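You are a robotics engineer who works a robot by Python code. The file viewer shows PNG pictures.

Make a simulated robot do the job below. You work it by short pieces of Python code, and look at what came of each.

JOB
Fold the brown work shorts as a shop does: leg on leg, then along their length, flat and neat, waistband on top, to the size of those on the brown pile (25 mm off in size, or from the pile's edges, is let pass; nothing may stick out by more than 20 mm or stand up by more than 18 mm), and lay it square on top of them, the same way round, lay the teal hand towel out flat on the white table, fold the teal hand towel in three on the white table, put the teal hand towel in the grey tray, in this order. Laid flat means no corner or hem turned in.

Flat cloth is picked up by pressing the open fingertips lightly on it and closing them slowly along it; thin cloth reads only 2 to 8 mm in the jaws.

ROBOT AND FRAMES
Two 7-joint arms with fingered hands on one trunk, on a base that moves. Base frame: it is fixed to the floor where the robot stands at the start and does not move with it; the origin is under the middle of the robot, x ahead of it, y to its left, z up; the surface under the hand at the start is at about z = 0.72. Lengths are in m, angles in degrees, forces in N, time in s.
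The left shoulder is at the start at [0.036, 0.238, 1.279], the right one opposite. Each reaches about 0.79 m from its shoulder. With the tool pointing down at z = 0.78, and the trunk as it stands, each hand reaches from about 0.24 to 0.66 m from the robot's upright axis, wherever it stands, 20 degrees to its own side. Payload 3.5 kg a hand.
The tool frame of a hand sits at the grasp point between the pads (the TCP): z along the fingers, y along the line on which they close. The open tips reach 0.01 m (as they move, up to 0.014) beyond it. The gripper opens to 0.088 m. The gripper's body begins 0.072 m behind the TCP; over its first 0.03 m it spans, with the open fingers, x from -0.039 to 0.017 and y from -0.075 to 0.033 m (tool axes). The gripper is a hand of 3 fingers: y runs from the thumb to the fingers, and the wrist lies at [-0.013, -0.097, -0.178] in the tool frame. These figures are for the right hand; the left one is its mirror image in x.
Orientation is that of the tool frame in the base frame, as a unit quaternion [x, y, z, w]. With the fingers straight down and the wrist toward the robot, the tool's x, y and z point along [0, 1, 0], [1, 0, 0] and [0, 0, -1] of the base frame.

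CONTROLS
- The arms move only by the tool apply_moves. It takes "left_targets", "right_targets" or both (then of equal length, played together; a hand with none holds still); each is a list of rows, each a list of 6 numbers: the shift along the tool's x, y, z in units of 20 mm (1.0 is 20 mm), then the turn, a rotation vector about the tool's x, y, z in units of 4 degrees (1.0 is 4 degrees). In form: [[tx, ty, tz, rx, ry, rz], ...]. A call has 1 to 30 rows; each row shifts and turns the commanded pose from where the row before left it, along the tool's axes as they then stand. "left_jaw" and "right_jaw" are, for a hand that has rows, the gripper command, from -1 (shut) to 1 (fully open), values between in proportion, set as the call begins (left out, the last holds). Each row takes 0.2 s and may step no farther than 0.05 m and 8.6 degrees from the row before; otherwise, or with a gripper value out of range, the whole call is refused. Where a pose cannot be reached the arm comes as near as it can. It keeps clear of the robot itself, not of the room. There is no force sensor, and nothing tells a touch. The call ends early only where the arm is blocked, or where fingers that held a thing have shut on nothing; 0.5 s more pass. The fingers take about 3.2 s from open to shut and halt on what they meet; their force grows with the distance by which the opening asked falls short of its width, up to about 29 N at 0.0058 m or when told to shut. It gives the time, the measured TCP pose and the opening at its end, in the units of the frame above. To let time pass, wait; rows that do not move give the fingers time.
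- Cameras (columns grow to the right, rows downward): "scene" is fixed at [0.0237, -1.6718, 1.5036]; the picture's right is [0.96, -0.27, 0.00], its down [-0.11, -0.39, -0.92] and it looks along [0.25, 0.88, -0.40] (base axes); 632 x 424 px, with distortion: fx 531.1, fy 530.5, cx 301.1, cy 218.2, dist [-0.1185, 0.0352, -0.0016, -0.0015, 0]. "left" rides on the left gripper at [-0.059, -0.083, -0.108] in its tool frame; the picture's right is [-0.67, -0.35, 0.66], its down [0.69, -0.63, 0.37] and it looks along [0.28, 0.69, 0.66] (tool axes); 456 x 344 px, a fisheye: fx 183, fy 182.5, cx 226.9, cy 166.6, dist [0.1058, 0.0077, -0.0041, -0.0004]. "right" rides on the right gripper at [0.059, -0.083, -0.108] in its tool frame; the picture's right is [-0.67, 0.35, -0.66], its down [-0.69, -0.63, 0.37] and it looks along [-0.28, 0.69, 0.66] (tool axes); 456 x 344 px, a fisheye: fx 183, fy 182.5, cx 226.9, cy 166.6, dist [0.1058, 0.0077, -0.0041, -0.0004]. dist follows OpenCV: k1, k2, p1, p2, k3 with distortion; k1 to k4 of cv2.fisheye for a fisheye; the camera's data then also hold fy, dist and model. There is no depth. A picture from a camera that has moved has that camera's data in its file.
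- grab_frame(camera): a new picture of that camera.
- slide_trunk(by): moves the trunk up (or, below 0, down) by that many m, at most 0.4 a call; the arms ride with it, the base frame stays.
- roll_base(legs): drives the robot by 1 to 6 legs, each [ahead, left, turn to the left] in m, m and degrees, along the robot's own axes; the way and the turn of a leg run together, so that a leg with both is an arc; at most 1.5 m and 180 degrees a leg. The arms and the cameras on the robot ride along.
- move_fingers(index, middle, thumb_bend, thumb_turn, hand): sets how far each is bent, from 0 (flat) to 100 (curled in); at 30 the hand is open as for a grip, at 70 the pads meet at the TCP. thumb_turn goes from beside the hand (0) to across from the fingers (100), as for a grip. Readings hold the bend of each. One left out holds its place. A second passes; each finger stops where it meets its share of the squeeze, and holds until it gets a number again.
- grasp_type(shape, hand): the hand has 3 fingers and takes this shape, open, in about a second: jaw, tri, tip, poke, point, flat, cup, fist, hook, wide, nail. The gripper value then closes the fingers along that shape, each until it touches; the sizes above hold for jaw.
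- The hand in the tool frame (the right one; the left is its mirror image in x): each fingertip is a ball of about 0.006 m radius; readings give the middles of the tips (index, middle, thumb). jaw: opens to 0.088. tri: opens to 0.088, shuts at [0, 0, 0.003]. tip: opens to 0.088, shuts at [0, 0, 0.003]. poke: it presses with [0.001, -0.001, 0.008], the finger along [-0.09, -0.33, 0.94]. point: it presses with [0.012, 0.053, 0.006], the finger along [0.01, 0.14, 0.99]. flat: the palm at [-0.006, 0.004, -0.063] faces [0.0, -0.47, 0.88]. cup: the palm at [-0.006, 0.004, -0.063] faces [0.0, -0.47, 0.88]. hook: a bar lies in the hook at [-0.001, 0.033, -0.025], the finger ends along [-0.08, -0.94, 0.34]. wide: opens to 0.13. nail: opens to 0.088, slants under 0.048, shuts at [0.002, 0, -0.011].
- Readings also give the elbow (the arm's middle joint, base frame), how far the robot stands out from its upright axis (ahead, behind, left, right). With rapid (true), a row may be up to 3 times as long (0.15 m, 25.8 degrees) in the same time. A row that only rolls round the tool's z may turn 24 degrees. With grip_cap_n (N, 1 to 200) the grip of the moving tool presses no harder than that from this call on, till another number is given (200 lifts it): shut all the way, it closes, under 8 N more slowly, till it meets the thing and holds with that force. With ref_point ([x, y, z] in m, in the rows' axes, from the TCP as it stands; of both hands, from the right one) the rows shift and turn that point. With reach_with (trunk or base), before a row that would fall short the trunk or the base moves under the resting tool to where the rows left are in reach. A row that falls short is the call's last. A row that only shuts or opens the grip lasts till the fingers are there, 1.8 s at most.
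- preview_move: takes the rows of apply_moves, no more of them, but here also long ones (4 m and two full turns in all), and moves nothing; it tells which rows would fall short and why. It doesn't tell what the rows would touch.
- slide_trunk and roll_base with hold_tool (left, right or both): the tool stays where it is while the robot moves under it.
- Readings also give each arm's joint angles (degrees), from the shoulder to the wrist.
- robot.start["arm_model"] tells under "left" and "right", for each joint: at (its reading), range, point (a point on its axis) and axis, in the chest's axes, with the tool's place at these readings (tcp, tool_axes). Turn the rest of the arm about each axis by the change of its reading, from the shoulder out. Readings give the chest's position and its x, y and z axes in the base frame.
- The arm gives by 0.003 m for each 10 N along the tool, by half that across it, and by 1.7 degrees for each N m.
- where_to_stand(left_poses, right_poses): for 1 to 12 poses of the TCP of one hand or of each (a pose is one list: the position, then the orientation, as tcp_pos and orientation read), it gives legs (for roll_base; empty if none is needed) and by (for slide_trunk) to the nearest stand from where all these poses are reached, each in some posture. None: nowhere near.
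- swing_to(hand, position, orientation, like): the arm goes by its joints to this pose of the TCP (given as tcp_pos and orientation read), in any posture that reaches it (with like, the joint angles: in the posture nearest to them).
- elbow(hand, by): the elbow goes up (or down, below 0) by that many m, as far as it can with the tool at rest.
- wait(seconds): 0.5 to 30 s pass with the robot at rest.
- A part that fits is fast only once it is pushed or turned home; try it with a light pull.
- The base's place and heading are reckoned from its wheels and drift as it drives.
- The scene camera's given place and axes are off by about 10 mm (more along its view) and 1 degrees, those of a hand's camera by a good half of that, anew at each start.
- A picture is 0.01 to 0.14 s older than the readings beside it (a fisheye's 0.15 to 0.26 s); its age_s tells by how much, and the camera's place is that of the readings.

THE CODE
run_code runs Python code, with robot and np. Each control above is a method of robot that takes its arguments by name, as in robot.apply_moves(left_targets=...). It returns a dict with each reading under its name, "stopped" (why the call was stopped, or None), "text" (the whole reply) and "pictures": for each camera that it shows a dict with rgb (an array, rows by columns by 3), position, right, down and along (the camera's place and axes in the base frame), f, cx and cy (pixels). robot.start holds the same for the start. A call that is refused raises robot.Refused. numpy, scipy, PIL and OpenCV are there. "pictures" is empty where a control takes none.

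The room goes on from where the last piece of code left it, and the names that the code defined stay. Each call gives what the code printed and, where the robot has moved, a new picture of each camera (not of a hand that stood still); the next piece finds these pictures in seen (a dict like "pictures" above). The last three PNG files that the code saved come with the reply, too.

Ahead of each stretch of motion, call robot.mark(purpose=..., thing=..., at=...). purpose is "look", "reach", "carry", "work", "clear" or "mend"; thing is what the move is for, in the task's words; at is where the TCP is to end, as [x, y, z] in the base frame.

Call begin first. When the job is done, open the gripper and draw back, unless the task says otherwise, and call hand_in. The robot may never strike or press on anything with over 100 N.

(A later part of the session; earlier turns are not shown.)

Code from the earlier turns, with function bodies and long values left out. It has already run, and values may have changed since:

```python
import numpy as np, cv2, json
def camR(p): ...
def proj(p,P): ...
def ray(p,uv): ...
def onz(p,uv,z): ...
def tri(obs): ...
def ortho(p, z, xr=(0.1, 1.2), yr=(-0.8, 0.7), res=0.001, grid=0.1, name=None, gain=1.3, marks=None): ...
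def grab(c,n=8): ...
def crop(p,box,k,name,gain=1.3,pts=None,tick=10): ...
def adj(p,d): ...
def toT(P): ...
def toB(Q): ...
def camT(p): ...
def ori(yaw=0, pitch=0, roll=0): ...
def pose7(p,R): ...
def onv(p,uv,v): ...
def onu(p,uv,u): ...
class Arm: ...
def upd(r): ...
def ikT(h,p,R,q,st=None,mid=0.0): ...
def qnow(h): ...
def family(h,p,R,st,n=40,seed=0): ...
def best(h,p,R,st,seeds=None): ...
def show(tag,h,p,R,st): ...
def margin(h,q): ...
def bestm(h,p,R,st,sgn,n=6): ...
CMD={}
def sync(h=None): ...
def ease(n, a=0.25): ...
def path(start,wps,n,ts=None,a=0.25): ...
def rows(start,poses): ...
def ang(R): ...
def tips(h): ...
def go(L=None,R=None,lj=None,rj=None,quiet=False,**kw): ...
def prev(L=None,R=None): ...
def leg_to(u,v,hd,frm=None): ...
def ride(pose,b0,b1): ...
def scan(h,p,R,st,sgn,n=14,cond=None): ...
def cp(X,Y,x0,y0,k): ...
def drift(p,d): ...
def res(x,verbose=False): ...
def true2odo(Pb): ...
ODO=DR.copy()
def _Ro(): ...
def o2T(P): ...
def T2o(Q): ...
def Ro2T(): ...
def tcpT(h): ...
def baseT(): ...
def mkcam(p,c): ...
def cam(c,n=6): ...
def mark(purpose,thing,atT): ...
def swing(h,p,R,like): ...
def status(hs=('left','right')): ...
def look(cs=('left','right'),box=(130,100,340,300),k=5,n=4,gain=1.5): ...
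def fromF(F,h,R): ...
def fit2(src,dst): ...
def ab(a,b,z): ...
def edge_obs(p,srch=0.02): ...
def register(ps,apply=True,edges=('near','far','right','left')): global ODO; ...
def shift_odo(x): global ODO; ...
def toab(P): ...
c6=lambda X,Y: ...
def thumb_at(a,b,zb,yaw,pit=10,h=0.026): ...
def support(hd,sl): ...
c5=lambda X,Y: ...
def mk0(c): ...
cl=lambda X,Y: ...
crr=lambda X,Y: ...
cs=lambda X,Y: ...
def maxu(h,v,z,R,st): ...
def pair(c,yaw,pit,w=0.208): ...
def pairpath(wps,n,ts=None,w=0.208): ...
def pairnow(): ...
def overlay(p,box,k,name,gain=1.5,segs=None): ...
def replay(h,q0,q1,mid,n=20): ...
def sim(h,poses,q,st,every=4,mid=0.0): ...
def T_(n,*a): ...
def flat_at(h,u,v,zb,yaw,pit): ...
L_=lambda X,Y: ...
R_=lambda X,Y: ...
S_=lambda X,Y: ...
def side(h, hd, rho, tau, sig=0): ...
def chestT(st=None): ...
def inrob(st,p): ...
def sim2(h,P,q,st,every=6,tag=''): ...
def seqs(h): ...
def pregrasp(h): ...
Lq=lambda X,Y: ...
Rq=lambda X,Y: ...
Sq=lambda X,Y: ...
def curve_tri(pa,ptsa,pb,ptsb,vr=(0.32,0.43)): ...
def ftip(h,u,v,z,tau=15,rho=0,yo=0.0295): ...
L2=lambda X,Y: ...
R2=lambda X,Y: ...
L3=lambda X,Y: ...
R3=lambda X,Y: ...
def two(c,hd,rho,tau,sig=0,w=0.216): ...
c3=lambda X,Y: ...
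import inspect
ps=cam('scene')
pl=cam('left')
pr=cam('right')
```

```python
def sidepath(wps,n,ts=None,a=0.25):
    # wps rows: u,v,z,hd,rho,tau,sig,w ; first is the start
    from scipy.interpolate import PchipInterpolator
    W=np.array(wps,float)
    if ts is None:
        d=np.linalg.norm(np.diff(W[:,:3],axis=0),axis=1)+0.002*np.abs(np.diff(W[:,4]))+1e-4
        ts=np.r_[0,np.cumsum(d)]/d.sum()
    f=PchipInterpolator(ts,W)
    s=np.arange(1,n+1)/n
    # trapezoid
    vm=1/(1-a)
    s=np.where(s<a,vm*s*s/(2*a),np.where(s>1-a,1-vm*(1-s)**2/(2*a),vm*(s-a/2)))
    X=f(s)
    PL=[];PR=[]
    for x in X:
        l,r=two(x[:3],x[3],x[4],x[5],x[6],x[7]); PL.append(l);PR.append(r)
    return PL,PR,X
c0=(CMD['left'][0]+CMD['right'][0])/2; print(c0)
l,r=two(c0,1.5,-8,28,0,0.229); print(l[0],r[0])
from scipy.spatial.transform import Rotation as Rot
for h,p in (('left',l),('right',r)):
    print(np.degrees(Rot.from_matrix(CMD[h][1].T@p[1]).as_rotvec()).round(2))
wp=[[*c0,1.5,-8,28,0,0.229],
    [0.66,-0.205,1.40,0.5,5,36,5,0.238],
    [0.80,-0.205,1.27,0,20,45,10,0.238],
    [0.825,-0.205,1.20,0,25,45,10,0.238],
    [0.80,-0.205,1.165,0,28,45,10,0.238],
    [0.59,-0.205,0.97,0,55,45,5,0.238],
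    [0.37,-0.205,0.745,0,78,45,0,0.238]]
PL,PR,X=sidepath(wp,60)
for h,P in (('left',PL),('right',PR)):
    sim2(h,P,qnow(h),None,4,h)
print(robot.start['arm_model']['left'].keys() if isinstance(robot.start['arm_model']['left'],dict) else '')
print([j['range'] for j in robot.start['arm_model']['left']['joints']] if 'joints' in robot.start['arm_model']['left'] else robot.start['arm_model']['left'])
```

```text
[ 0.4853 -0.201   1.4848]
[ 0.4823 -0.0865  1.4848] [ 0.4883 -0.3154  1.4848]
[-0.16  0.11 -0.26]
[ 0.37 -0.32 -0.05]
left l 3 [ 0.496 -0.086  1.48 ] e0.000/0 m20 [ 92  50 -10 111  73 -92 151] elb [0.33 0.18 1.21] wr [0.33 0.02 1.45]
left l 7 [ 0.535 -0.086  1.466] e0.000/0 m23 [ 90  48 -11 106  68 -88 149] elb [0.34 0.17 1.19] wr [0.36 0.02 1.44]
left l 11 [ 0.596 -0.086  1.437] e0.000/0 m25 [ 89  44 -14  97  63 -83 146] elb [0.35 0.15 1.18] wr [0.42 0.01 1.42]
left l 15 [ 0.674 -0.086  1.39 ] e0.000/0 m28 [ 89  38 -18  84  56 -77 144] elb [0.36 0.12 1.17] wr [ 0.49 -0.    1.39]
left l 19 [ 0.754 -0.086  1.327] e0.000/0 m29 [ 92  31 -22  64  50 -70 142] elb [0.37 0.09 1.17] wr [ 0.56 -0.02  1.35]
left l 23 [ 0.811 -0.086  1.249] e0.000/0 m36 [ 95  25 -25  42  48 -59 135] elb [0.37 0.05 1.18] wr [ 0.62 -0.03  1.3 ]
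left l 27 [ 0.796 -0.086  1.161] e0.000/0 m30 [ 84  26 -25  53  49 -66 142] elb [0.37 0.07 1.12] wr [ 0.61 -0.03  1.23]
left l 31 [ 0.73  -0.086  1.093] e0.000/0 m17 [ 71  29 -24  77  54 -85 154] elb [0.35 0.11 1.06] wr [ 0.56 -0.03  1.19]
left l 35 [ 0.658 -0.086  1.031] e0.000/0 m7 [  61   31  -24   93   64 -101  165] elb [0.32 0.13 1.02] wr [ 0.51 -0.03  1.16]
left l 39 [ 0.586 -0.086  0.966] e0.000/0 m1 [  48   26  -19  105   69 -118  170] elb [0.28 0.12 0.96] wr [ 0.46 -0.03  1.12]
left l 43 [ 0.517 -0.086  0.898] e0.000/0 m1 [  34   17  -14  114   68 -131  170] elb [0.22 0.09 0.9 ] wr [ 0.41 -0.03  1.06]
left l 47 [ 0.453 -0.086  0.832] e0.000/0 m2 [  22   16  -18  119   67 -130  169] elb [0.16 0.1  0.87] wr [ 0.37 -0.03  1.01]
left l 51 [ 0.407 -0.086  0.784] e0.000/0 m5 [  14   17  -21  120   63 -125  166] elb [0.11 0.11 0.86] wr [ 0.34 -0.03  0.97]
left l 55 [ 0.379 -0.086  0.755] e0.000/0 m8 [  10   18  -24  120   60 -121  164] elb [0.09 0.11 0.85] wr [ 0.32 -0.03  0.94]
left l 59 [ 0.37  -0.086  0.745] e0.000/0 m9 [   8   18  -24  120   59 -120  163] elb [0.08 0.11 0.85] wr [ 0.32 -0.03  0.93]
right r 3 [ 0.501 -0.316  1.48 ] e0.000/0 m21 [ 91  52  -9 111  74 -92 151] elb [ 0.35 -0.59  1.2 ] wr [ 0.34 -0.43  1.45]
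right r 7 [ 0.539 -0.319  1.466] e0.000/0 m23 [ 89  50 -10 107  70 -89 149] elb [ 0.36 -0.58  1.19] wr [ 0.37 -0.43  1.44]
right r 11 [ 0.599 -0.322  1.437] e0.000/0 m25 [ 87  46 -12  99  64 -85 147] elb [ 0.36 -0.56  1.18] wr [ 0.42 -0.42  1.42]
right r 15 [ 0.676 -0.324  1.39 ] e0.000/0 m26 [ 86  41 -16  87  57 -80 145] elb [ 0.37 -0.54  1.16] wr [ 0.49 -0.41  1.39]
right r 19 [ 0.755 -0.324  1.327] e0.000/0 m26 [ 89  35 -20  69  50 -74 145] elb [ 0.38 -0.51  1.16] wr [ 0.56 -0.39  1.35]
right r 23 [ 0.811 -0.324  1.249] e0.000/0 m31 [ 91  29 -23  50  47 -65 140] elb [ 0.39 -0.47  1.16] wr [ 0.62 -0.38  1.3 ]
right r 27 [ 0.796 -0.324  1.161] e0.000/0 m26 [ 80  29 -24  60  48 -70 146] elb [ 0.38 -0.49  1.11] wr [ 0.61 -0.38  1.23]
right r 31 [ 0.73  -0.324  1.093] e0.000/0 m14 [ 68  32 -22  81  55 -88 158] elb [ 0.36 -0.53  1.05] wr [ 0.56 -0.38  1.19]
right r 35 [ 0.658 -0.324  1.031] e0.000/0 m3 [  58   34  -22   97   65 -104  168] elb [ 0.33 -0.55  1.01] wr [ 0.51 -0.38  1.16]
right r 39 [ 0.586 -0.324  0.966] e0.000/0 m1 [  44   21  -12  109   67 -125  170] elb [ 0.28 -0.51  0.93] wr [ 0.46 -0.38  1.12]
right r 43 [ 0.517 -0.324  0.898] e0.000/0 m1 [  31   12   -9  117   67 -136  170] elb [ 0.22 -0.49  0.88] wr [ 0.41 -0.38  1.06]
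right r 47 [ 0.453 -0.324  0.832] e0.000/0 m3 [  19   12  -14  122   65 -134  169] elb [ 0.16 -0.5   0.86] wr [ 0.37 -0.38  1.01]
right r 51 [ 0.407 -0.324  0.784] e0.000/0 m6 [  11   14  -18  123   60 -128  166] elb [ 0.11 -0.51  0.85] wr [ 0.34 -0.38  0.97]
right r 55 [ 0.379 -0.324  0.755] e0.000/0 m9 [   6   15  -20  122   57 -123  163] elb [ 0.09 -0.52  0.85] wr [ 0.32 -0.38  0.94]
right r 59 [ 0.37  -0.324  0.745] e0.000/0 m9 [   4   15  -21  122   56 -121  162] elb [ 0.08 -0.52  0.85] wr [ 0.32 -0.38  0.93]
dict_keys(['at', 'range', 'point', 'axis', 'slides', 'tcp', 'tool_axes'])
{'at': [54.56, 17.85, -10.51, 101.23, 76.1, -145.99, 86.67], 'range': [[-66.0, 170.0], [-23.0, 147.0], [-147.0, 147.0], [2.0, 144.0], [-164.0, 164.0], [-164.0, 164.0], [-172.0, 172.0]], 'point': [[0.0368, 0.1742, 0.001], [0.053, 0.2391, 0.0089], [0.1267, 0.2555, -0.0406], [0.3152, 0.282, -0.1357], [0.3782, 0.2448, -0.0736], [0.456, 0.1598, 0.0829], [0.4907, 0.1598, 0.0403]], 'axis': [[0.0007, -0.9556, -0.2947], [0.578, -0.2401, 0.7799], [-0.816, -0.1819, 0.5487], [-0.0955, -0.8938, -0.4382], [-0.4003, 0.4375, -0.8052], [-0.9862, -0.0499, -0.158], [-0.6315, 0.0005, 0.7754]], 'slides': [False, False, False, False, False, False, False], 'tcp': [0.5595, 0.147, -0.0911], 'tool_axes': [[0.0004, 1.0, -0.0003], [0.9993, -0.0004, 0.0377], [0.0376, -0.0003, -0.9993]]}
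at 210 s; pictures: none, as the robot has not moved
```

```python
print(np.round(side('left',0,0,45,0),3)); print(np.round(side('left',0,0,45,10),3))
def trial(mid,end,far=(25,45,10),ev=5):
    wp=[[*c0,1.5,-8,28,0,0.229],
    [0.66,-0.205,1.40,0.5,5,36,far[2]/2,0.238],
    [0.80,-0.205,1.27,0,far[0]-5,far[1],far[2],0.238],
    [0.825,-0.205,1.20,0,*far,0.238],
    [0.80,-0.205,1.165,0,far[0]+3,far[1],far[2],0.238],
    [0.59,-0.205,0.97,0,*mid,0.238],
    [0.37,-0.205,0.745,0,*end,0.238]]
    PL,PR,X=sidepath(wp,60)
    sim2('right',PR,qnow('right'),None,ev,str(mid))
trial((55,45,20),(78,45,10),(25,45,20))
trial((55,45,-10),(78,45,-10))
trial((55,30,5),(78,35,0),(25,40,10))
```

```text
[[ 0.     0.707  0.707]
 [ 0.     0.707 -0.707]
 [-1.     0.     0.   ]]
[[ 0.     0.707  0.707]
 [-0.174  0.696 -0.696]
 [-0.985 -0.123  0.123]]
(55, 45, 20) r 4 [ 0.509 -0.317  1.478] e0.000/0 m21 [ 90  51  -9 111  73 -91 151] elb [ 0.35 -0.58  1.2 ] wr [ 0.34 -0.43  1.44]
(55, 45, 20) r 9 [ 0.567 -0.321  1.453] e0.000/0 m22 [ 87  48 -11 104  66 -87 150] elb [ 0.36 -0.57  1.18] wr [ 0.39 -0.42  1.42]
(55, 45, 20) r 14 [ 0.656 -0.324  1.403] e0.000/0 m22 [ 85  42 -14  92  56 -80 150] elb [ 0.37 -0.55  1.16] wr [ 0.47 -0.41  1.39]
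(55, 45, 20) r 19 [ 0.755 -0.324  1.327] e0.000/0 m18 [ 87  33 -18  71  46 -74 154] elb [ 0.38 -0.5   1.15] wr [ 0.56 -0.38  1.34]
(55, 45, 20) r 24 [ 0.821 -0.324  1.224] e0.000/0 m22 [ 88  27 -22  49  43 -62 149] elb [ 0.39 -0.47  1.15] wr [ 0.63 -0.37  1.27]
(55, 45, 20) r 29 [ 0.764 -0.324  1.126] e0.000/0 m9 [ 72  29 -20  73  47 -80 162] elb [ 0.37 -0.5   1.06] wr [ 0.58 -0.37  1.2 ]
(55, 45, 20) r 34 [ 0.676 -0.324  1.046] e0.000/0 m1 [  56   21  -10   95   52 -107  170] elb [ 0.33 -0.49  0.98] wr [ 0.51 -0.37  1.16]
(55, 45, 20) r 39 [ 0.586 -0.324  0.966] e0.000/0 m1 [  40    3    0  111   51 -130  170] elb [ 0.26 -0.43  0.9 ] wr [ 0.45 -0.37  1.11]
(55, 45, 20) r 44 [ 0.499 -0.324  0.88 ] e0.000/0 m2 [  24   -3   -3  121   52 -136  170] elb [ 0.17 -0.42  0.86] wr [ 0.39 -0.37  1.04]
(55, 45, 20) r 49 [ 0.427 -0.324  0.806] e0.000/0 m6 [   9    0  -10  124   50 -131  166] elb [ 0.1  -0.44  0.84] wr [ 0.34 -0.38  0.98]
(55, 45, 20) r 54 [ 0.384 -0.324  0.76 ] e0.000/0 m9 [   2    3  -14  123   48 -124  162] elb [ 0.06 -0.46  0.84] wr [ 0.32 -0.38  0.94]
(55, 45, 20) r 59 [ 0.37  -0.324  0.745] e0.000/0 m11 [  -1    5  -16  123   47 -122  161] elb [ 0.05 -0.47  0.84] wr [ 0.31 -0.38  0.93]
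(55, 45, -10) r 4 [ 0.509 -0.317  1.478] e0.000/0 m21 [ 90  51  -9 111  73 -91 151] elb [ 0.35 -0.58  1.2 ] wr [ 0.34 -0.43  1.44]
(55, 45, -10) r 9 [ 0.567 -0.321  1.453] e0.000/0 m24 [ 88  48 -11 104  67 -87 148] elb [ 0.36 -0.57  1.18] wr [ 0.39 -0.42  1.43]
(55, 45, -10) r 14 [ 0.656 -0.324  1.403] e0.000/0 m26 [ 86  43 -15  90  59 -81 145] elb [ 0.37 -0.55  1.17] wr [ 0.47 -0.41  1.4 ]
(55, 45, -10) r 19 [ 0.755 -0.324  1.327] e0.000/0 m26 [ 89  35 -20  69  50 -74 145] elb [ 0.38 -0.51  1.16] wr [ 0.56 -0.39  1.35]
(55, 45, -10) r 24 [ 0.821 -0.324  1.224] e0.000/0 m33 [ 90  28 -24  46  47 -62 138] elb [ 0.39 -0.47  1.16] wr [ 0.63 -0.38  1.28]
(55, 45, -10) r 29 [ 0.764 -0.324  1.126] e0.000/0 m21 [ 74  31 -23  71  51 -80 151] elb [ 0.37 -0.51  1.08] wr [ 0.59 -0.38  1.21]
(55, 45, -10) r 34 [ 0.676 -0.324  1.046] e0.000/0 m16 [  63   35  -24   92   65 -100  156] elb [ 0.34 -0.55  1.03] wr [ 0.53 -0.38  1.17]
(55, 45, -10) r 39 [ 0.586 -0.324  0.966] e0.000/0 m8 [  52   39  -27  106   77 -112  164] elb [ 0.31 -0.58  1.  ] wr [ 0.47 -0.38  1.12]
(55, 45, -10) r 44 [ 0.499 -0.324  0.88 ] e0.000/0 m1 [  37   36  -27  117   77 -119  170] elb [ 0.25 -0.59  0.94] wr [ 0.41 -0.38  1.06]
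(55, 45, -10) r 49 [ 0.427 -0.324  0.806] e0.000/0 m2 [  24   33  -29  121   72 -119  170] elb [ 0.19 -0.59  0.9 ] wr [ 0.37 -0.38  0.99]
(55, 45, -10) r 54 [ 0.384 -0.324  0.76 ] e0.000/0 m4 [  17   33  -33  122   67 -114  167] elb [ 0.15 -0.59  0.89] wr [ 0.34 -0.38  0.95]
(55, 45, -10) r 59 [ 0.37  -0.324  0.745] e0.000/0 m6 [  14   33  -34  121   65 -112  166] elb [ 0.14 -0.59  0.89] wr [ 0.33 -0.38  0.93]
(55, 30, 5) r 4 [ 0.509 -0.317  1.478] e0.000/0 m21 [ 90  51  -9 111  73 -92 151] elb [ 0.35 -0.58  1.2 ] wr [ 0.34 -0.43  1.44]
(55, 30, 5) r 9 [ 0.567 -0.321  1.453] e0.000/0 m23 [ 88  48 -11 104  67 -88 149] elb [ 0.36 -0.57  1.19] wr [ 0.39 -0.42  1.43]
(55, 30, 5) r 14 [ 0.656 -0.324  1.403] e0.000/0 m26 [ 86  43 -15  90  59 -81 145] elb [ 0.37 -0.55  1.17] wr [ 0.47 -0.41  1.4 ]
(55, 30, 5) r 19 [ 0.755 -0.324  1.327] e0.000/0 m31 [ 88  36 -19  68  53 -70 141] elb [ 0.38 -0.51  1.16] wr [ 0.57 -0.4   1.35]
(55, 30, 5) r 24 [ 0.821 -0.324  1.224] e0.000/0 m41 [ 89  29 -22  45  52 -58 131] elb [ 0.39 -0.47  1.16] wr [ 0.64 -0.39  1.28]
(55, 30, 5) r 29 [ 0.764 -0.324  1.126] e0.000/0 m26 [ 72  32 -22  71  55 -73 145] elb [ 0.37 -0.52  1.07] wr [ 0.59 -0.4   1.2 ]
(55, 30, 5) r 34 [ 0.676 -0.324  1.046] e0.000/0 m18 [ 57  37 -20  92  68 -86 154] elb [ 0.33 -0.57  1.02] wr [ 0.53 -0.42  1.15]
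(55, 30, 5) r 39 [ 0.586 -0.324  0.966] e0.000/0 m11 [ 44  41 -21 107  76 -91 160] elb [ 0.28 -0.6   0.98] wr [ 0.47 -0.43  1.1 ]
(55, 30, 5) r 44 [ 0.499 -0.324  0.88 ] e0.000/0 m6 [ 30  42 -25 117  75 -93 165] elb [ 0.22 -0.62  0.94] wr [ 0.41 -0.43  1.03]
(55, 30, 5) r 49 [ 0.427 -0.324  0.806] e0.000/0 m5 [ 20  42 -30 121  71 -92 166] elb [ 0.17 -0.63  0.92] wr [ 0.36 -0.42  0.97]
(55, 30, 5) r 54 [ 0.384 -0.324  0.76 ] e0.000/0 m6 [ 14  41 -33 122  66 -91 166] elb [ 0.14 -0.63  0.91] wr [ 0.33 -0.42  0.93]
(55, 30, 5) r 59 [ 0.37  -0.324  0.745] e0.000/0 m6 [ 13  40 -35 121  64 -91 166] elb [ 0.13 -0.63  0.91] wr [ 0.32 -0.41  0.92]
at 210 s; pictures: none, as the robot has not moved
```

```python
W=0.236
wp=[[*c0,1.5,-8,28,0,0.229],
    [0.66,-0.205,1.40,0.5,5,36,5,0.234],
    [0.80,-0.205,1.29,0,20,42,10,W],
    [0.835,-0.205,1.23,0,25,42,10,W],
    [0.80,-0.205,1.165,0,28,42,8,W],
    [0.59,-0.205,0.97,0,50,40,0,W],
    [0.39,-0.205,0.775,0,76,42,0,W],
    [0.375,-0.205,0.742,0,82,45,0,W]]
PL,PR,X=sidepath(wp,30)
print(prev(PL,PR))
sim2('right',PR,qnow('right'),None,3,'')
```

```text
every row is in reach
left fingertips at the last pose, as now bent (base frame): [[0.333, -0.202, 0.74], [0.318, -0.197, 0.737], [0.324, -0.204, 0.744]]
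right fingertips at the last pose, as now bent (base frame): [[0.26, -0.424, 0.737], [0.245, -0.418, 0.736], [0.255, -0.417, 0.742]]
{'stopped': None, 'text': 'every row is in reach\nleft fingertips at the last pose, as now bent (base frame): [[0.333, -0.202, 0.74], [0.318, -0.197, 0.737], [0.324, -0.204, 0.744]]\nright fingertips at the last pose, as now bent (base frame): [[0.26, -0.424, 0.737], [0.245, -0.418, 0.736], [0.255, -0.417, 0.742]]', 'every row is in reach': '', 'left fingertips at the last pose, as now bent (base frame)': [[0.333, -0.202, 0.74], [0.318, -0.197, 0.737], [0.324, -0.204, 0.744]], 'right fingertips at the last pose, as now bent (base frame)': [[0.26, -0.424, 0.737], [0.245, -0.418, 0.736], [0.255, -0.417, 0.742]], 'pictures': {}}
 r 2 [ 0.517 -0.317  1.474] e0.000/0 m21 [ 90  51  -9 110  72 -91 150] elb [ 0.35 -0.58  1.2 ] wr [ 0.35 -0.43  1.44]
 r 5 [ 0.6   -0.321  1.435] e0.000/0 m24 [ 87  46 -13 100  63 -85 147] elb [ 0.36 -0.56  1.18] wr [ 0.42 -0.42  1.42]
 r 8 [ 0.721 -0.323  1.361] e0.000/0 m27 [ 88  38 -18  77  54 -76 144] elb [ 0.38 -0.52  1.16] wr [ 0.53 -0.4   1.37]
 r 11 [ 0.827 -0.323  1.255] e0.000/0 m34 [ 96  27 -23  37  52 -58 129] elb [ 0.39 -0.46  1.19] wr [ 0.64 -0.39  1.31]
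 r 14 [ 0.766 -0.323  1.124] e0.000/0 m27 [ 73  32 -23  71  53 -74 145] elb [ 0.37 -0.52  1.08] wr [ 0.59 -0.39  1.21]
 r 17 [ 0.653 -0.323  1.024] e0.000/0 m14 [ 55  37 -23  99  63 -94 158] elb [ 0.32 -0.57  1.01] wr [ 0.5  -0.4   1.14]
 r 20 [ 0.54  -0.323  0.926] e0.000/0 m1 [  39   39  -26  117   69 -104  170] elb [ 0.26 -0.6   0.96] wr [ 0.42 -0.4   1.07]
 r 23 [ 0.433 -0.323  0.831] e0.000/0 m2 [  18   26  -21  126   66 -118  170] elb [ 0.15 -0.56  0.88] wr [ 0.35 -0.39  1.  ]
 r 26 [ 0.385 -0.323  0.766] e0.000/0 m1 [  11   26  -25  123   65 -117  170] elb [ 0.12 -0.56  0.87] wr [ 0.33 -0.39  0.95]
 r 29 [ 0.375 -0.323  0.742] e0.000/0 m1 [  10   21  -25  119   65 -122  170] elb [ 0.11 -0.54  0.86] wr [ 0.34 -0.38  0.93]
at 210 s; pictures: scene
```

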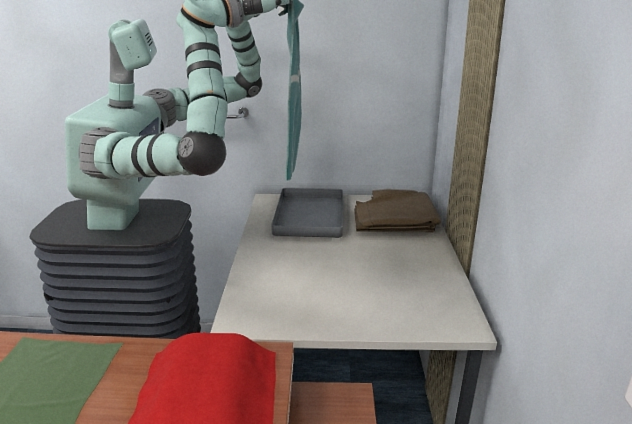

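```python
wp=[[*c0,1.5,-8,28,0,0.229],
    [0.66,-0.205,1.405,0.5,7,36,5,0.234],
    [0.785,-0.205,1.305,0,20,42,10,W],
    [0.832,-0.205,1.245,0,25,42,10,W]]
PL,PR,X=sidepath(wp,22,a=0.35)
prev(PL,PR)
mark('carry','teal hand towel',[0.375,-0.205,0.742])
r=go(PL,PR)
ps=cam('scene'); pl=cam('left'); pr=cam('right')
overlay(ps,(200,0,560,400),3,'sc.png')
overlay(pl,(0,0,456,344),2,'l.png')
overlay(pr,(0,0,456,344),2,'r.png')
```

```text
left hand would fall short: row 21 (row 21: the arm is stretched; short by 0.004 m and 0.0 degrees; the last pose is in reach with the trunk moved by -0.05 m; with reach_with the robot looks for a place from which the rows are in reach)
left fingertips at the last pose, as now bent (base frame): [[0.765, -0.342, 1.25], [0.759, -0.343, 1.235], [0.757, -0.345, 1.246]]
right fingertips at the last pose, as now bent (base frame): [[0.695, -0.567, 1.247], [0.688, -0.56, 1.234], [0.689, -0.558, 1.245]]
left tcp [ 0.8319 -0.0874  1.2492] [113.2 -68.7 -63.5] err mm [-0.1 -0.4  4.2] gap 0.0 bend [71.0, 71.0, 71.0, 100.0] 
    q [107.3, 19.7, -21.0, 12.9, 55.8, -48.2, 114.0] elb [0.365 0.002 1.237]
right tcp [ 0.8309 -0.3239  1.2461] [-112.6  -68.4   63.6] err mm [-1.1 -0.9  1.1] gap 0.0 bend [68.0, 71.0, 32.0, 100.0] 
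    q [96.1, 27.1, -21.6, 37.0, 52.2, -60.0, 129.4] elb [ 0.388 -0.455  1.189]
t 215.6 base [ 0.0071 -0.2111  1.8512] chest z 1.1485 trunk [-0.226, 0.229] out [0.84, 0.26, 0.3, 0.33]
at 216 s; pictures: scene, right, left, sc.png, l.png, r.png
```

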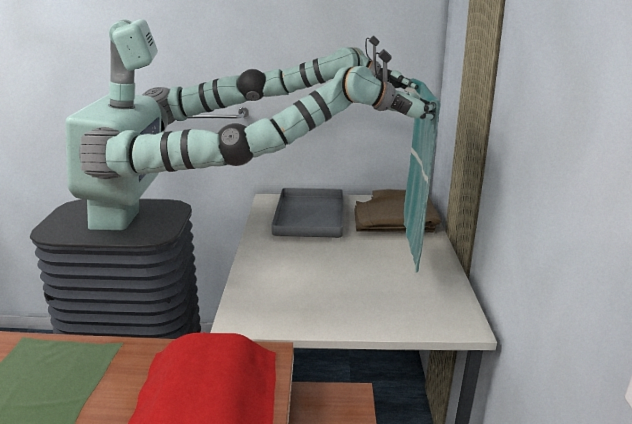

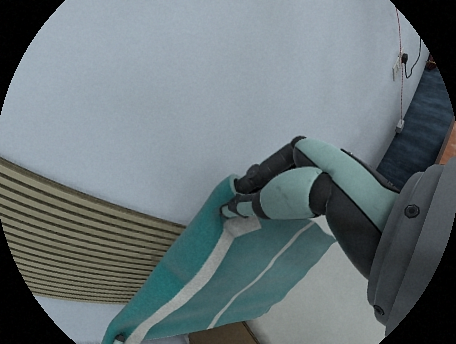

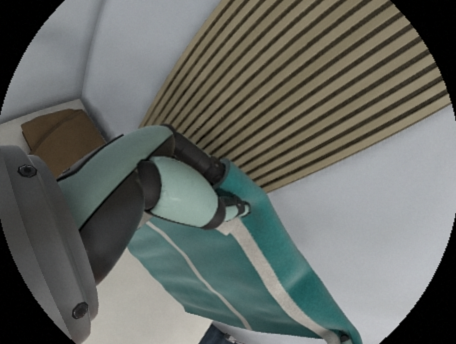

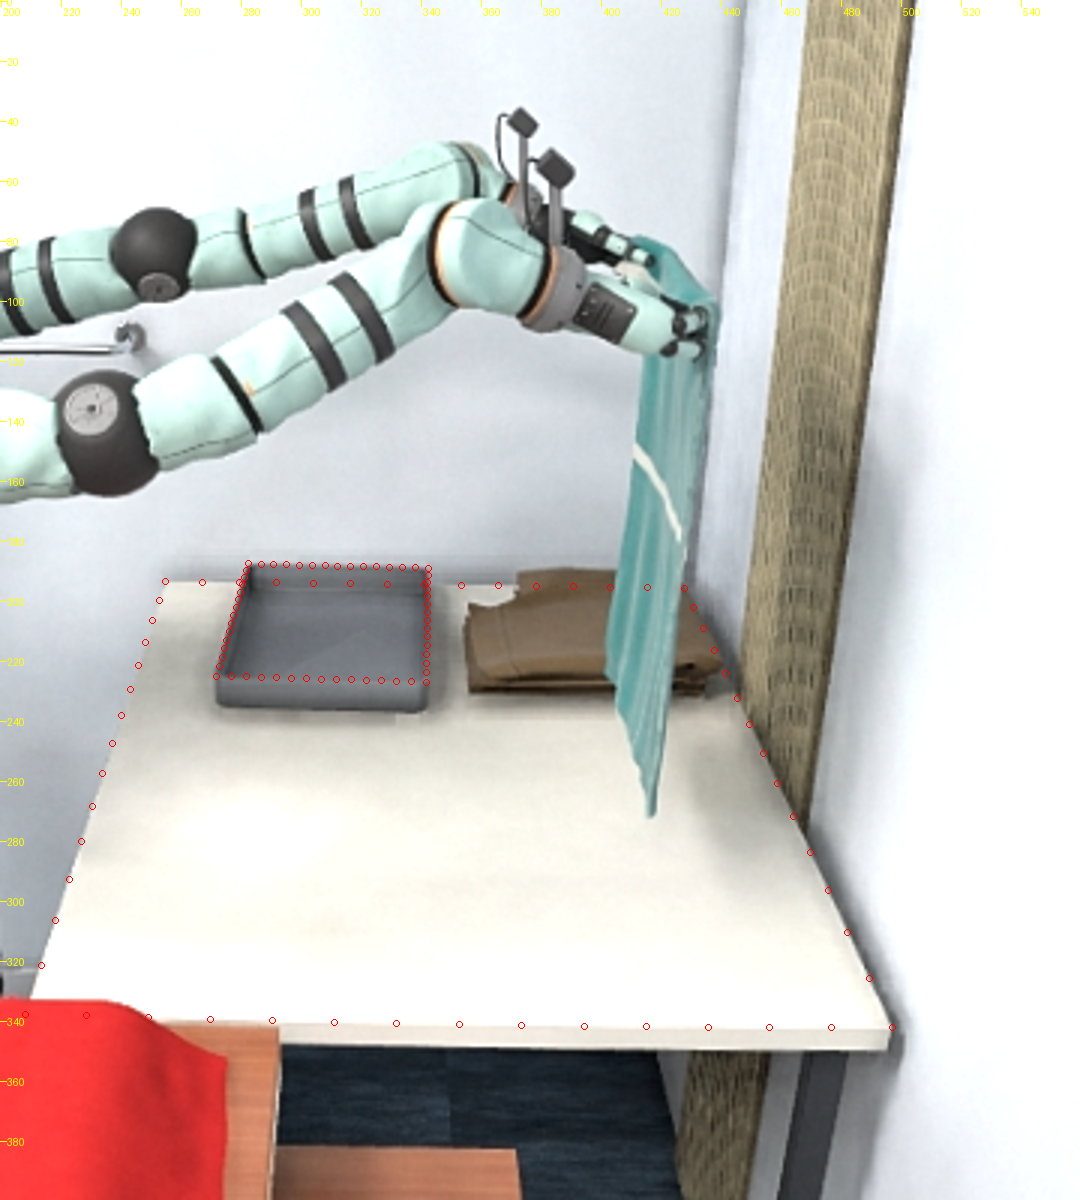

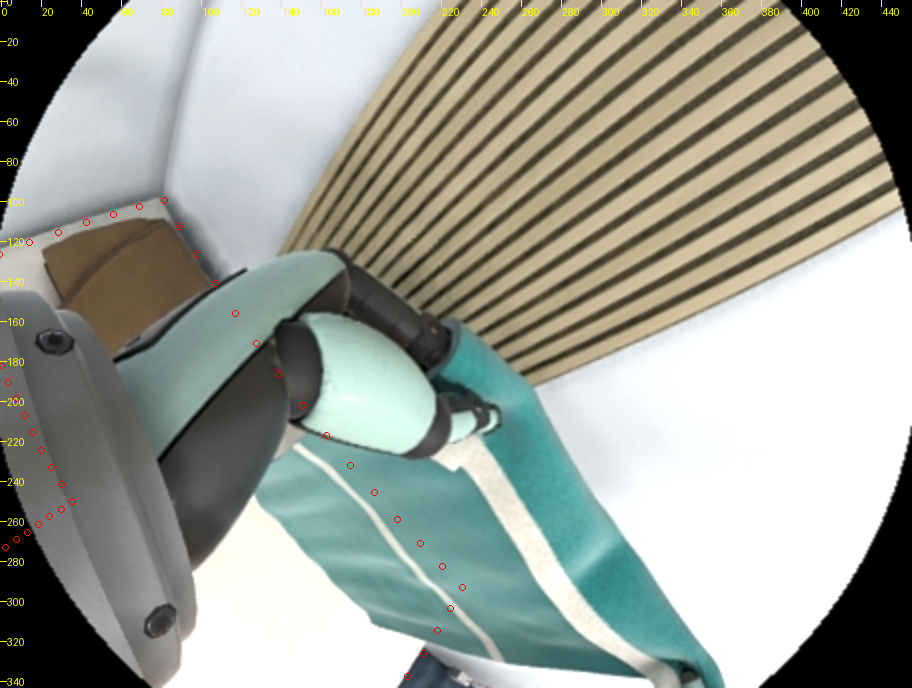

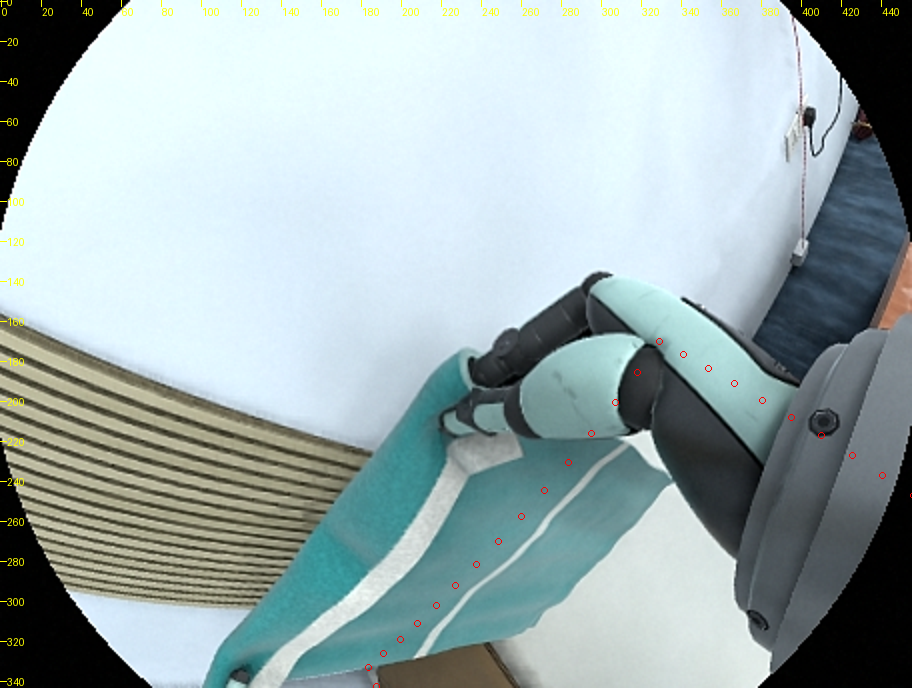

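```python
T_('botR',(ps,(416.7,271.8)),(pl,(186,311)))
T_('botR2',(ps,(416.7,271.8)),(pr,(335,239)))
print(onv(ps,(416.7,271.8),-0.35), onv(ps,(402,225),-0.06), onv(ps,(406,237),-0.13))
T_('stripeR',(ps,(428,186)),(pr,(312,221)))
crop(pl,(110,180,380,344),4,'l.png'); crop(pr,(80,180,360,344),4,'r.png')
```

```text
botR [ 0.8257 -0.3498  0.8147] [-1.   0.1  0.7 -0.6]
botR2 [ 0.8306 -0.3441  0.8121] [ 0.5 -0.1  0.4  0.3]
[[ 0.8281 -0.35    0.8152]] [[ 0.828  -0.06    0.8163]] [[ 0.8312 -0.13    0.8091]]
stripeR [ 0.8343 -0.3504  1.0549] [-0.1 -0.  -0.1 -0.2]
at 216 s; pictures: l.png, r.png
```

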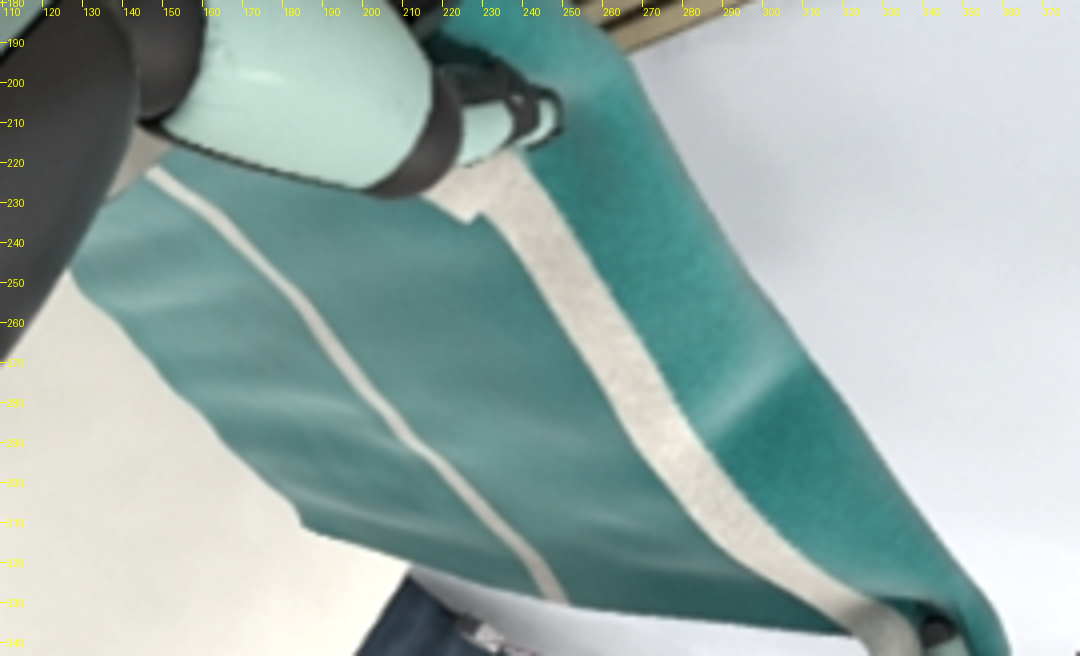

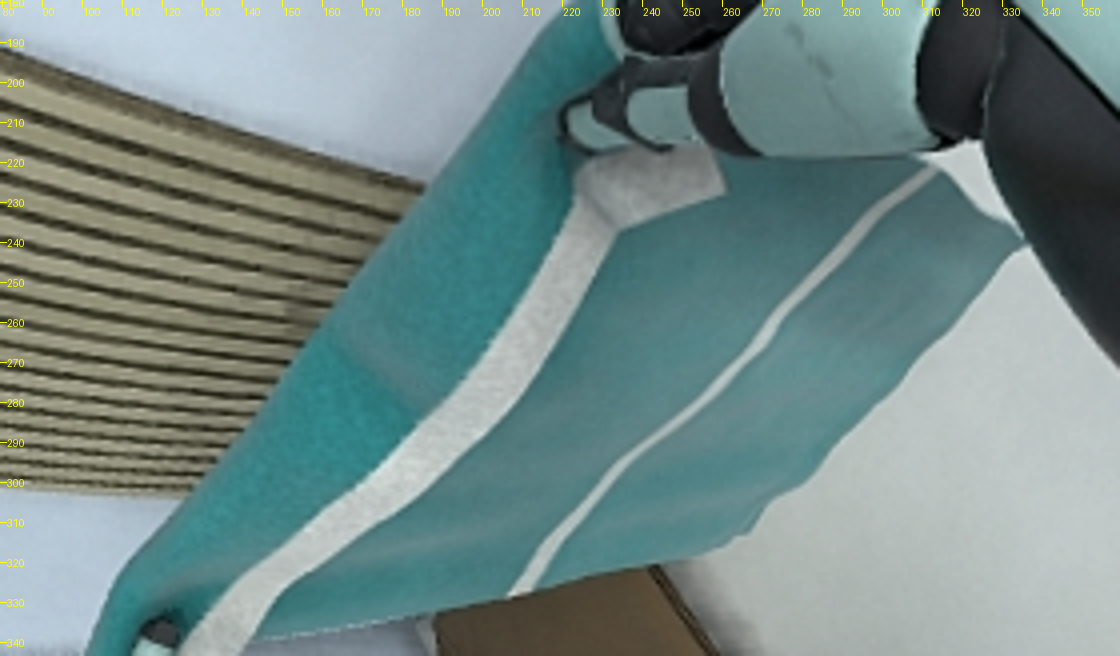

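```python
sync()
cN=(CMD['left'][0]+CMD['right'][0])/2
wp=[[*cN,0,25,42,10,W],
    [0.834,-0.205,1.200,0,26,42,10,W],
    [0.818,-0.205,1.165,0,28,42,9,W],
    [0.778,-0.205,1.130,0,31,42,7,W],
    [0.59,-0.205,0.955,0,51,40,0,W],
    [0.405,-0.205,0.782,0,75,42,0,W]]
PL,PR,X=sidepath(wp,30,ts=[0,0.085,0.155,0.235,0.615,1.0],a=0.15)
print(np.round(X[:,[0,2,4]],3).tolist())
pv=prev(PL,PR)
if 'every row is in reach' in pv['text']:
    r=go(PL,PR)
    ps=cam('scene'); pl=cam('left'); pr=cam('right')
    crop(ps,(200,180,500,360),4,'sc.png')
    overlay(pl,(0,0,456,344),2,'l.png')
    overlay(pr,(0,0,456,344),2,'r.png')
```

```text
[[0.832, 1.245, 25.014], [0.833, 1.237, 25.089], [0.834, 1.225, 25.307], [0.834, 1.208, 25.747], [0.832, 1.188, 26.513], [0.821, 1.169, 27.74], [0.805, 1.151, 29.077], [0.783, 1.134, 30.603], [0.763, 1.117, 32.292], [0.744, 1.099, 34.103], [0.724, 1.081, 36.019], [0.705, 1.063, 38.027], [0.685, 1.045, 40.111], [0.666, 1.026, 42.256], [0.646, 1.008, 44.448], [0.627, 0.99, 46.67], [0.608, 0.972, 48.91], [0.589, 0.954, 51.151], [0.57, 0.936, 53.414], [0.551, 0.918, 55.722], [0.532, 0.9, 58.073], [0.513, 0.883, 60.466], [0.494, 0.865, 62.9], [0.475, 0.848, 65.375], [0.456, 0.83, 67.89], [0.438, 0.813, 70.371], [0.424, 0.799, 72.382], [0.413, 0.79, 73.832], [0.407, 0.784, 74.707], [0.405, 0.782, 75.0]]
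every row is in reach
left fingertips at the last pose, as now bent (base frame): [[0.357, -0.208, 0.781], [0.342, -0.204, 0.776], [0.348, -0.209, 0.783]]
right fingertips at the last pose, as now bent (base frame): [[0.287, -0.431, 0.779], [0.273, -0.425, 0.777], [0.282, -0.424, 0.784]]
left tcp [ 0.4014 -0.0849  0.7815] [ 89.6 -48.  -15.1] err mm [-3.6  2.1 -0.5] gap 0.0 bend [71.0, 72.0, 71.0, 100.0] 
    q [20.8, 35.0, -33.0, 121.6, 68.7, -108.8, 172.5] elb [0.145 0.185 0.9  ]
right tcp [ 0.4029 -0.3209  0.7833] [-90.  -48.2  14.8] err mm [-2.1  2.1  1.3] gap 0.0 bend [68.0, 71.0, 32.0, 100.0] 
    q [12.1, 21.7, -21.5, 123.4, 65.4, -121.3, 168.5] elb [ 0.123 -0.546  0.862]
t 223.9 base [ 0.0071 -0.2111  1.8512] chest z 1.1483 trunk [-0.226, 0.229] out [0.43, 0.26, 0.47, 0.41]
at 224 s; pictures: scene, right, left, sc.png, l.png, r.png
```

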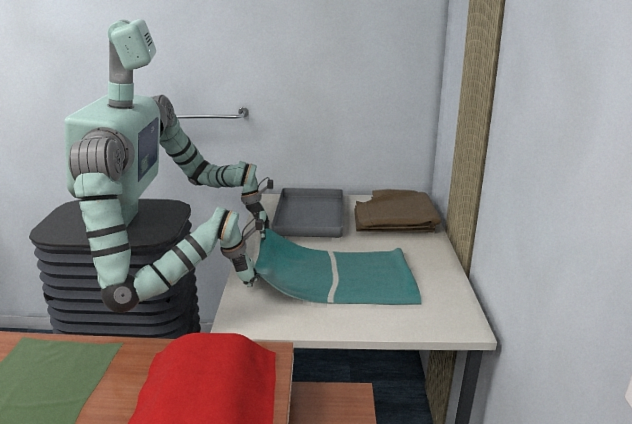

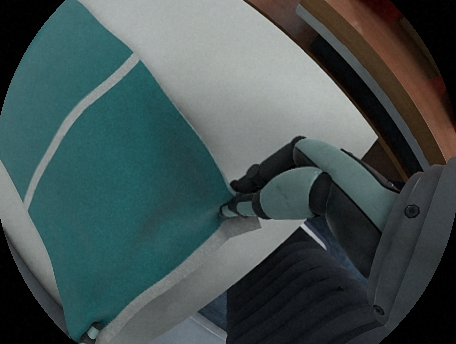

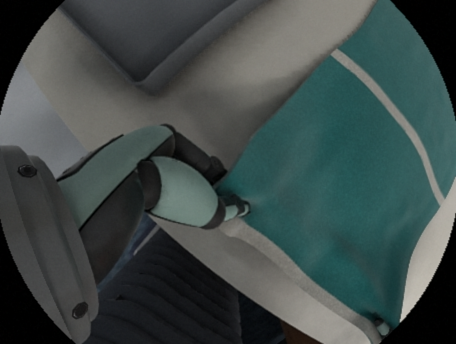

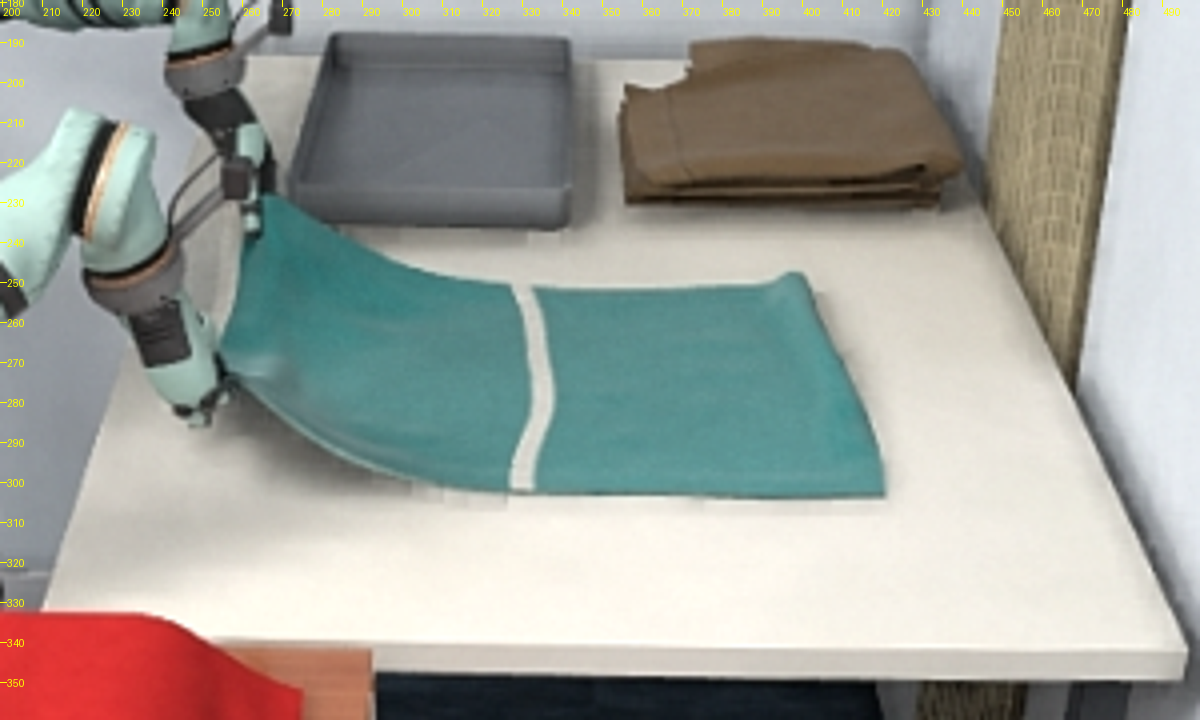

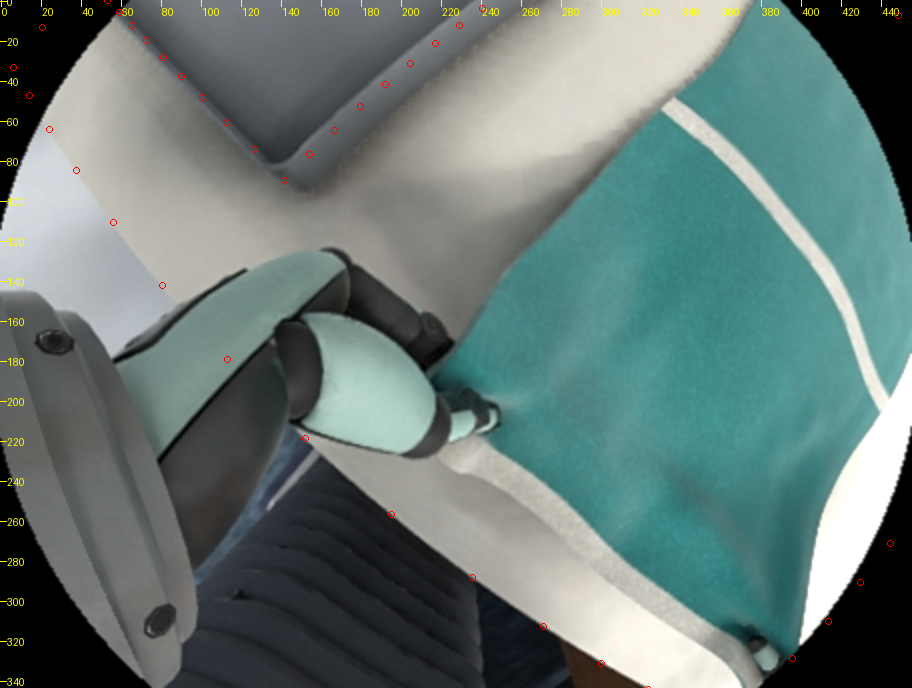

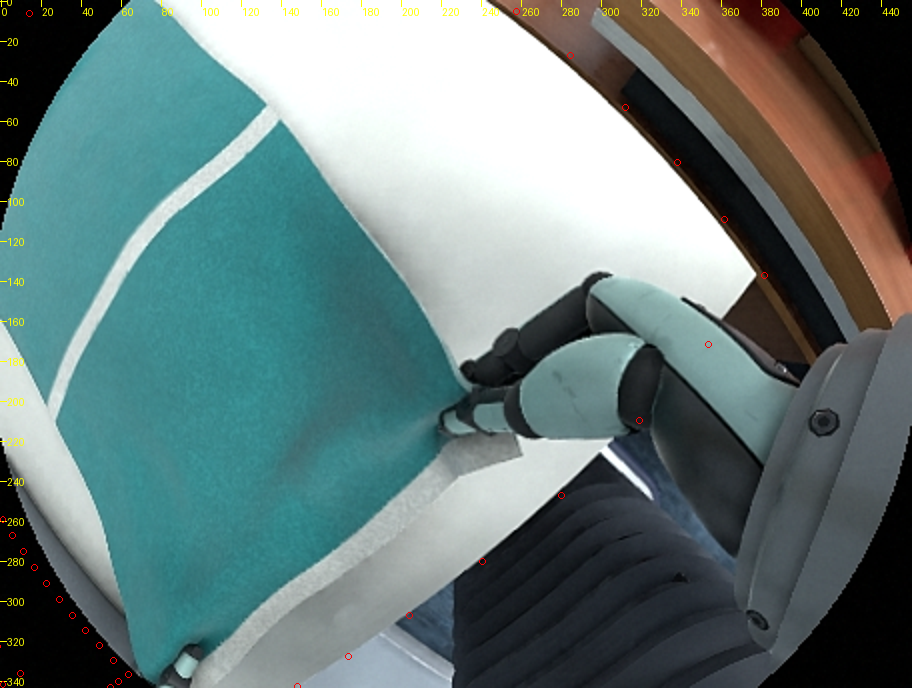

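```python
ps=cam('scene',16)
crop(ps,(370,230,440,315),12,'sc.png',gain=1.6,tick=5)
for n,uv in dict(FR=(420.7,303.3),FL=(401.5,249),stripeR=(330,302),stripeL=(330,251),far1=(410,270),far2=(416,285),far3=(405,259),l1=(388,250.5),l2=(360,252)).items():
    print(n,onz(ps,uv,0.723))
ortho(ps,0.723,(0.3,1.0),(-0.5,0.05),0.0007,0.05,'o.png',1.5)
```

```text
FR [[ 0.8462 -0.3583  0.723 ]]
FL [[ 0.8361 -0.0418  0.723 ]]
stripeR [[ 0.6031 -0.3578  0.723 ]]
stripeL [[ 0.606  -0.0625  0.723 ]]
far1 [[ 0.8436 -0.1779  0.723 ]]
far2 [[ 0.8482 -0.2638  0.723 ]]
far3 [[ 0.8381 -0.1092  0.723 ]]
l1 [[ 0.7913 -0.0535  0.723 ]]
l2 [[ 0.7011 -0.0664  0.723 ]]
at 224 s; pictures: sc.png, o.png
```

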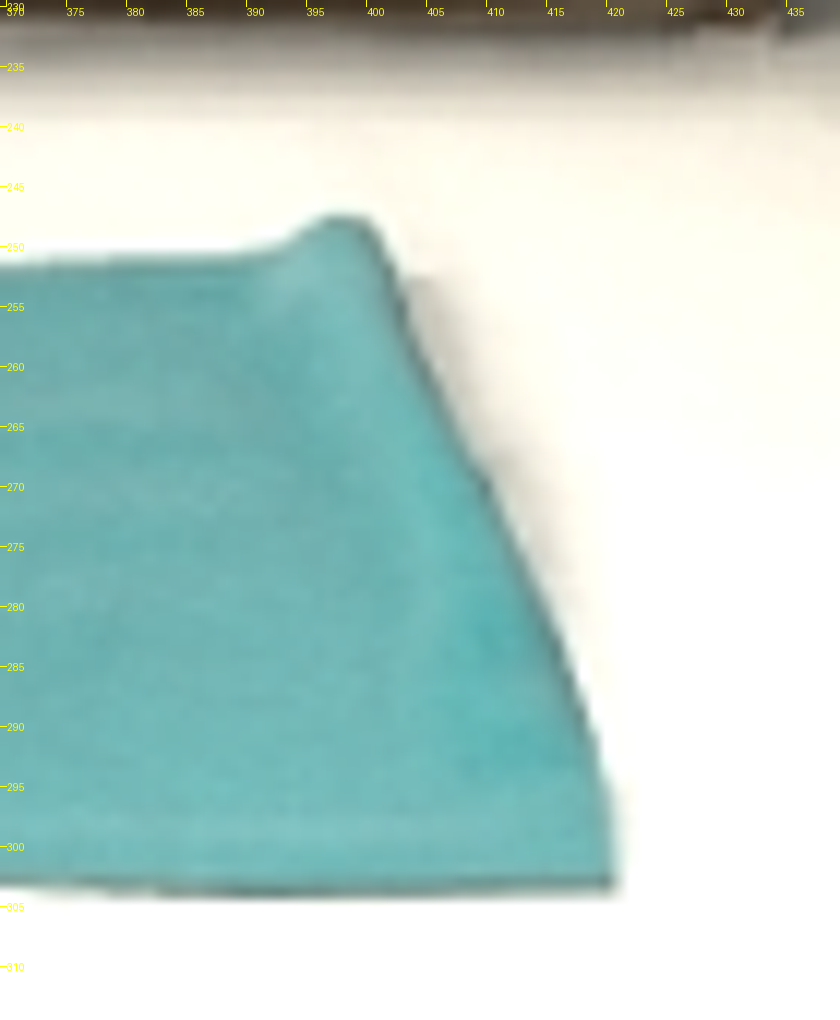

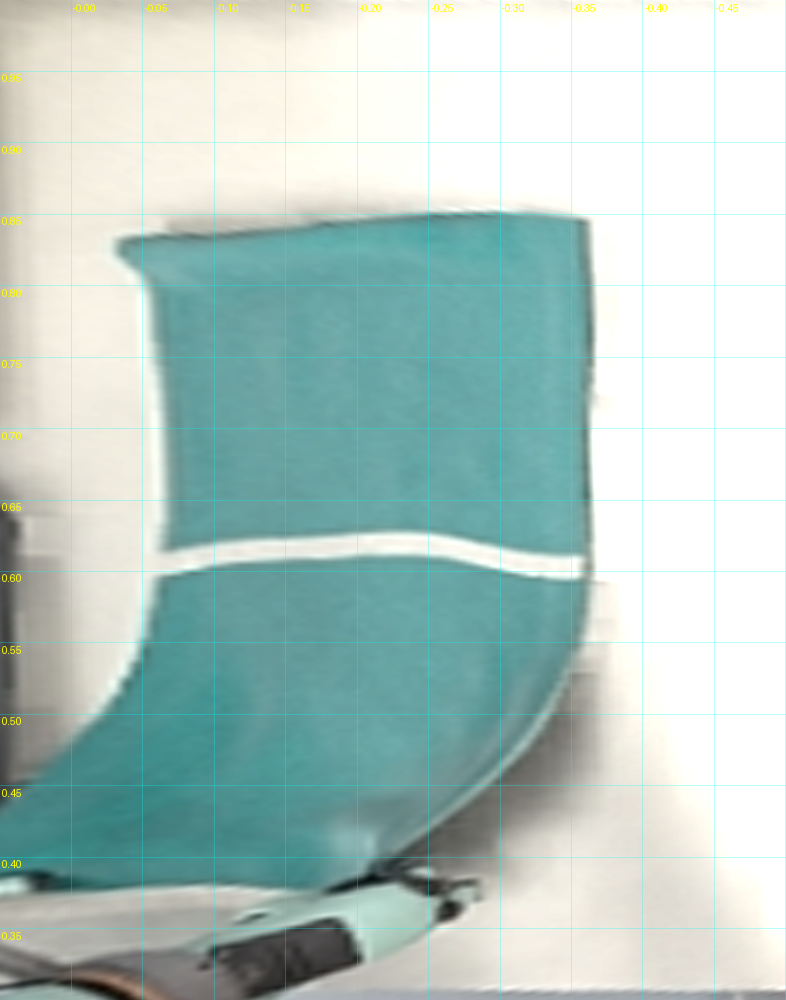

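```python
sync()
cN=(CMD['left'][0]+CMD['right'][0])/2
wp=[[*cN,0,75,42,0,W],
    [0.368,-0.203,0.765,0,77,45,2,W]]
PL,PR,X=sidepath(wp,7,a=0.35)
pv=prev(PL,PR)
if 'every row is in reach' in pv['text']:
    r=go(PL,PR)
    ps=cam('scene',16); pl=cam('left'); pr=cam('right')
    crop(ps,(220,220,450,320),5,'sc.png',gain=1.5)
    overlay(pl,(0,0,456,344),2,'l.png')
    overlay(pr,(0,0,456,344),2,'r.png')
```

```text
every row is in reach
left fingertips at the last pose, as now bent (base frame): [[0.326, -0.197, 0.763], [0.31, -0.193, 0.761], [0.317, -0.199, 0.767]]
right fingertips at the last pose, as now bent (base frame): [[0.254, -0.421, 0.761], [0.239, -0.414, 0.76], [0.249, -0.414, 0.766]]
left tcp [ 0.3682 -0.0849  0.7651] [ 92.3 -45.4 -13. ] err mm [0.2 0.1 0.1] gap 0.0 bend [71.0, 72.0, 71.0, 100.0] 
    q [10.2, 22.7, -26.7, 124.5, 62.8, -122.0, 171.5] elb [0.089 0.133 0.862]
right tcp [ 0.3681 -0.3209  0.7654] [-92.1 -45.5  13.2] err mm [0.1 0.1 0.4] gap 0.0 bend [69.0, 71.0, 32.0, 100.0] 
    q [4.1, 13.6, -20.8, 126.4, 57.4, -126.8, 167.1] elb [ 0.076 -0.51   0.848]
t 225.5 base [ 0.0071 -0.2111  1.8512] chest z 1.1485 trunk [-0.226, 0.229] out [0.4, 0.26, 0.41, 0.36]
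at 226 s; pictures: scene, right, left, sc.png, l.png, r.png
```

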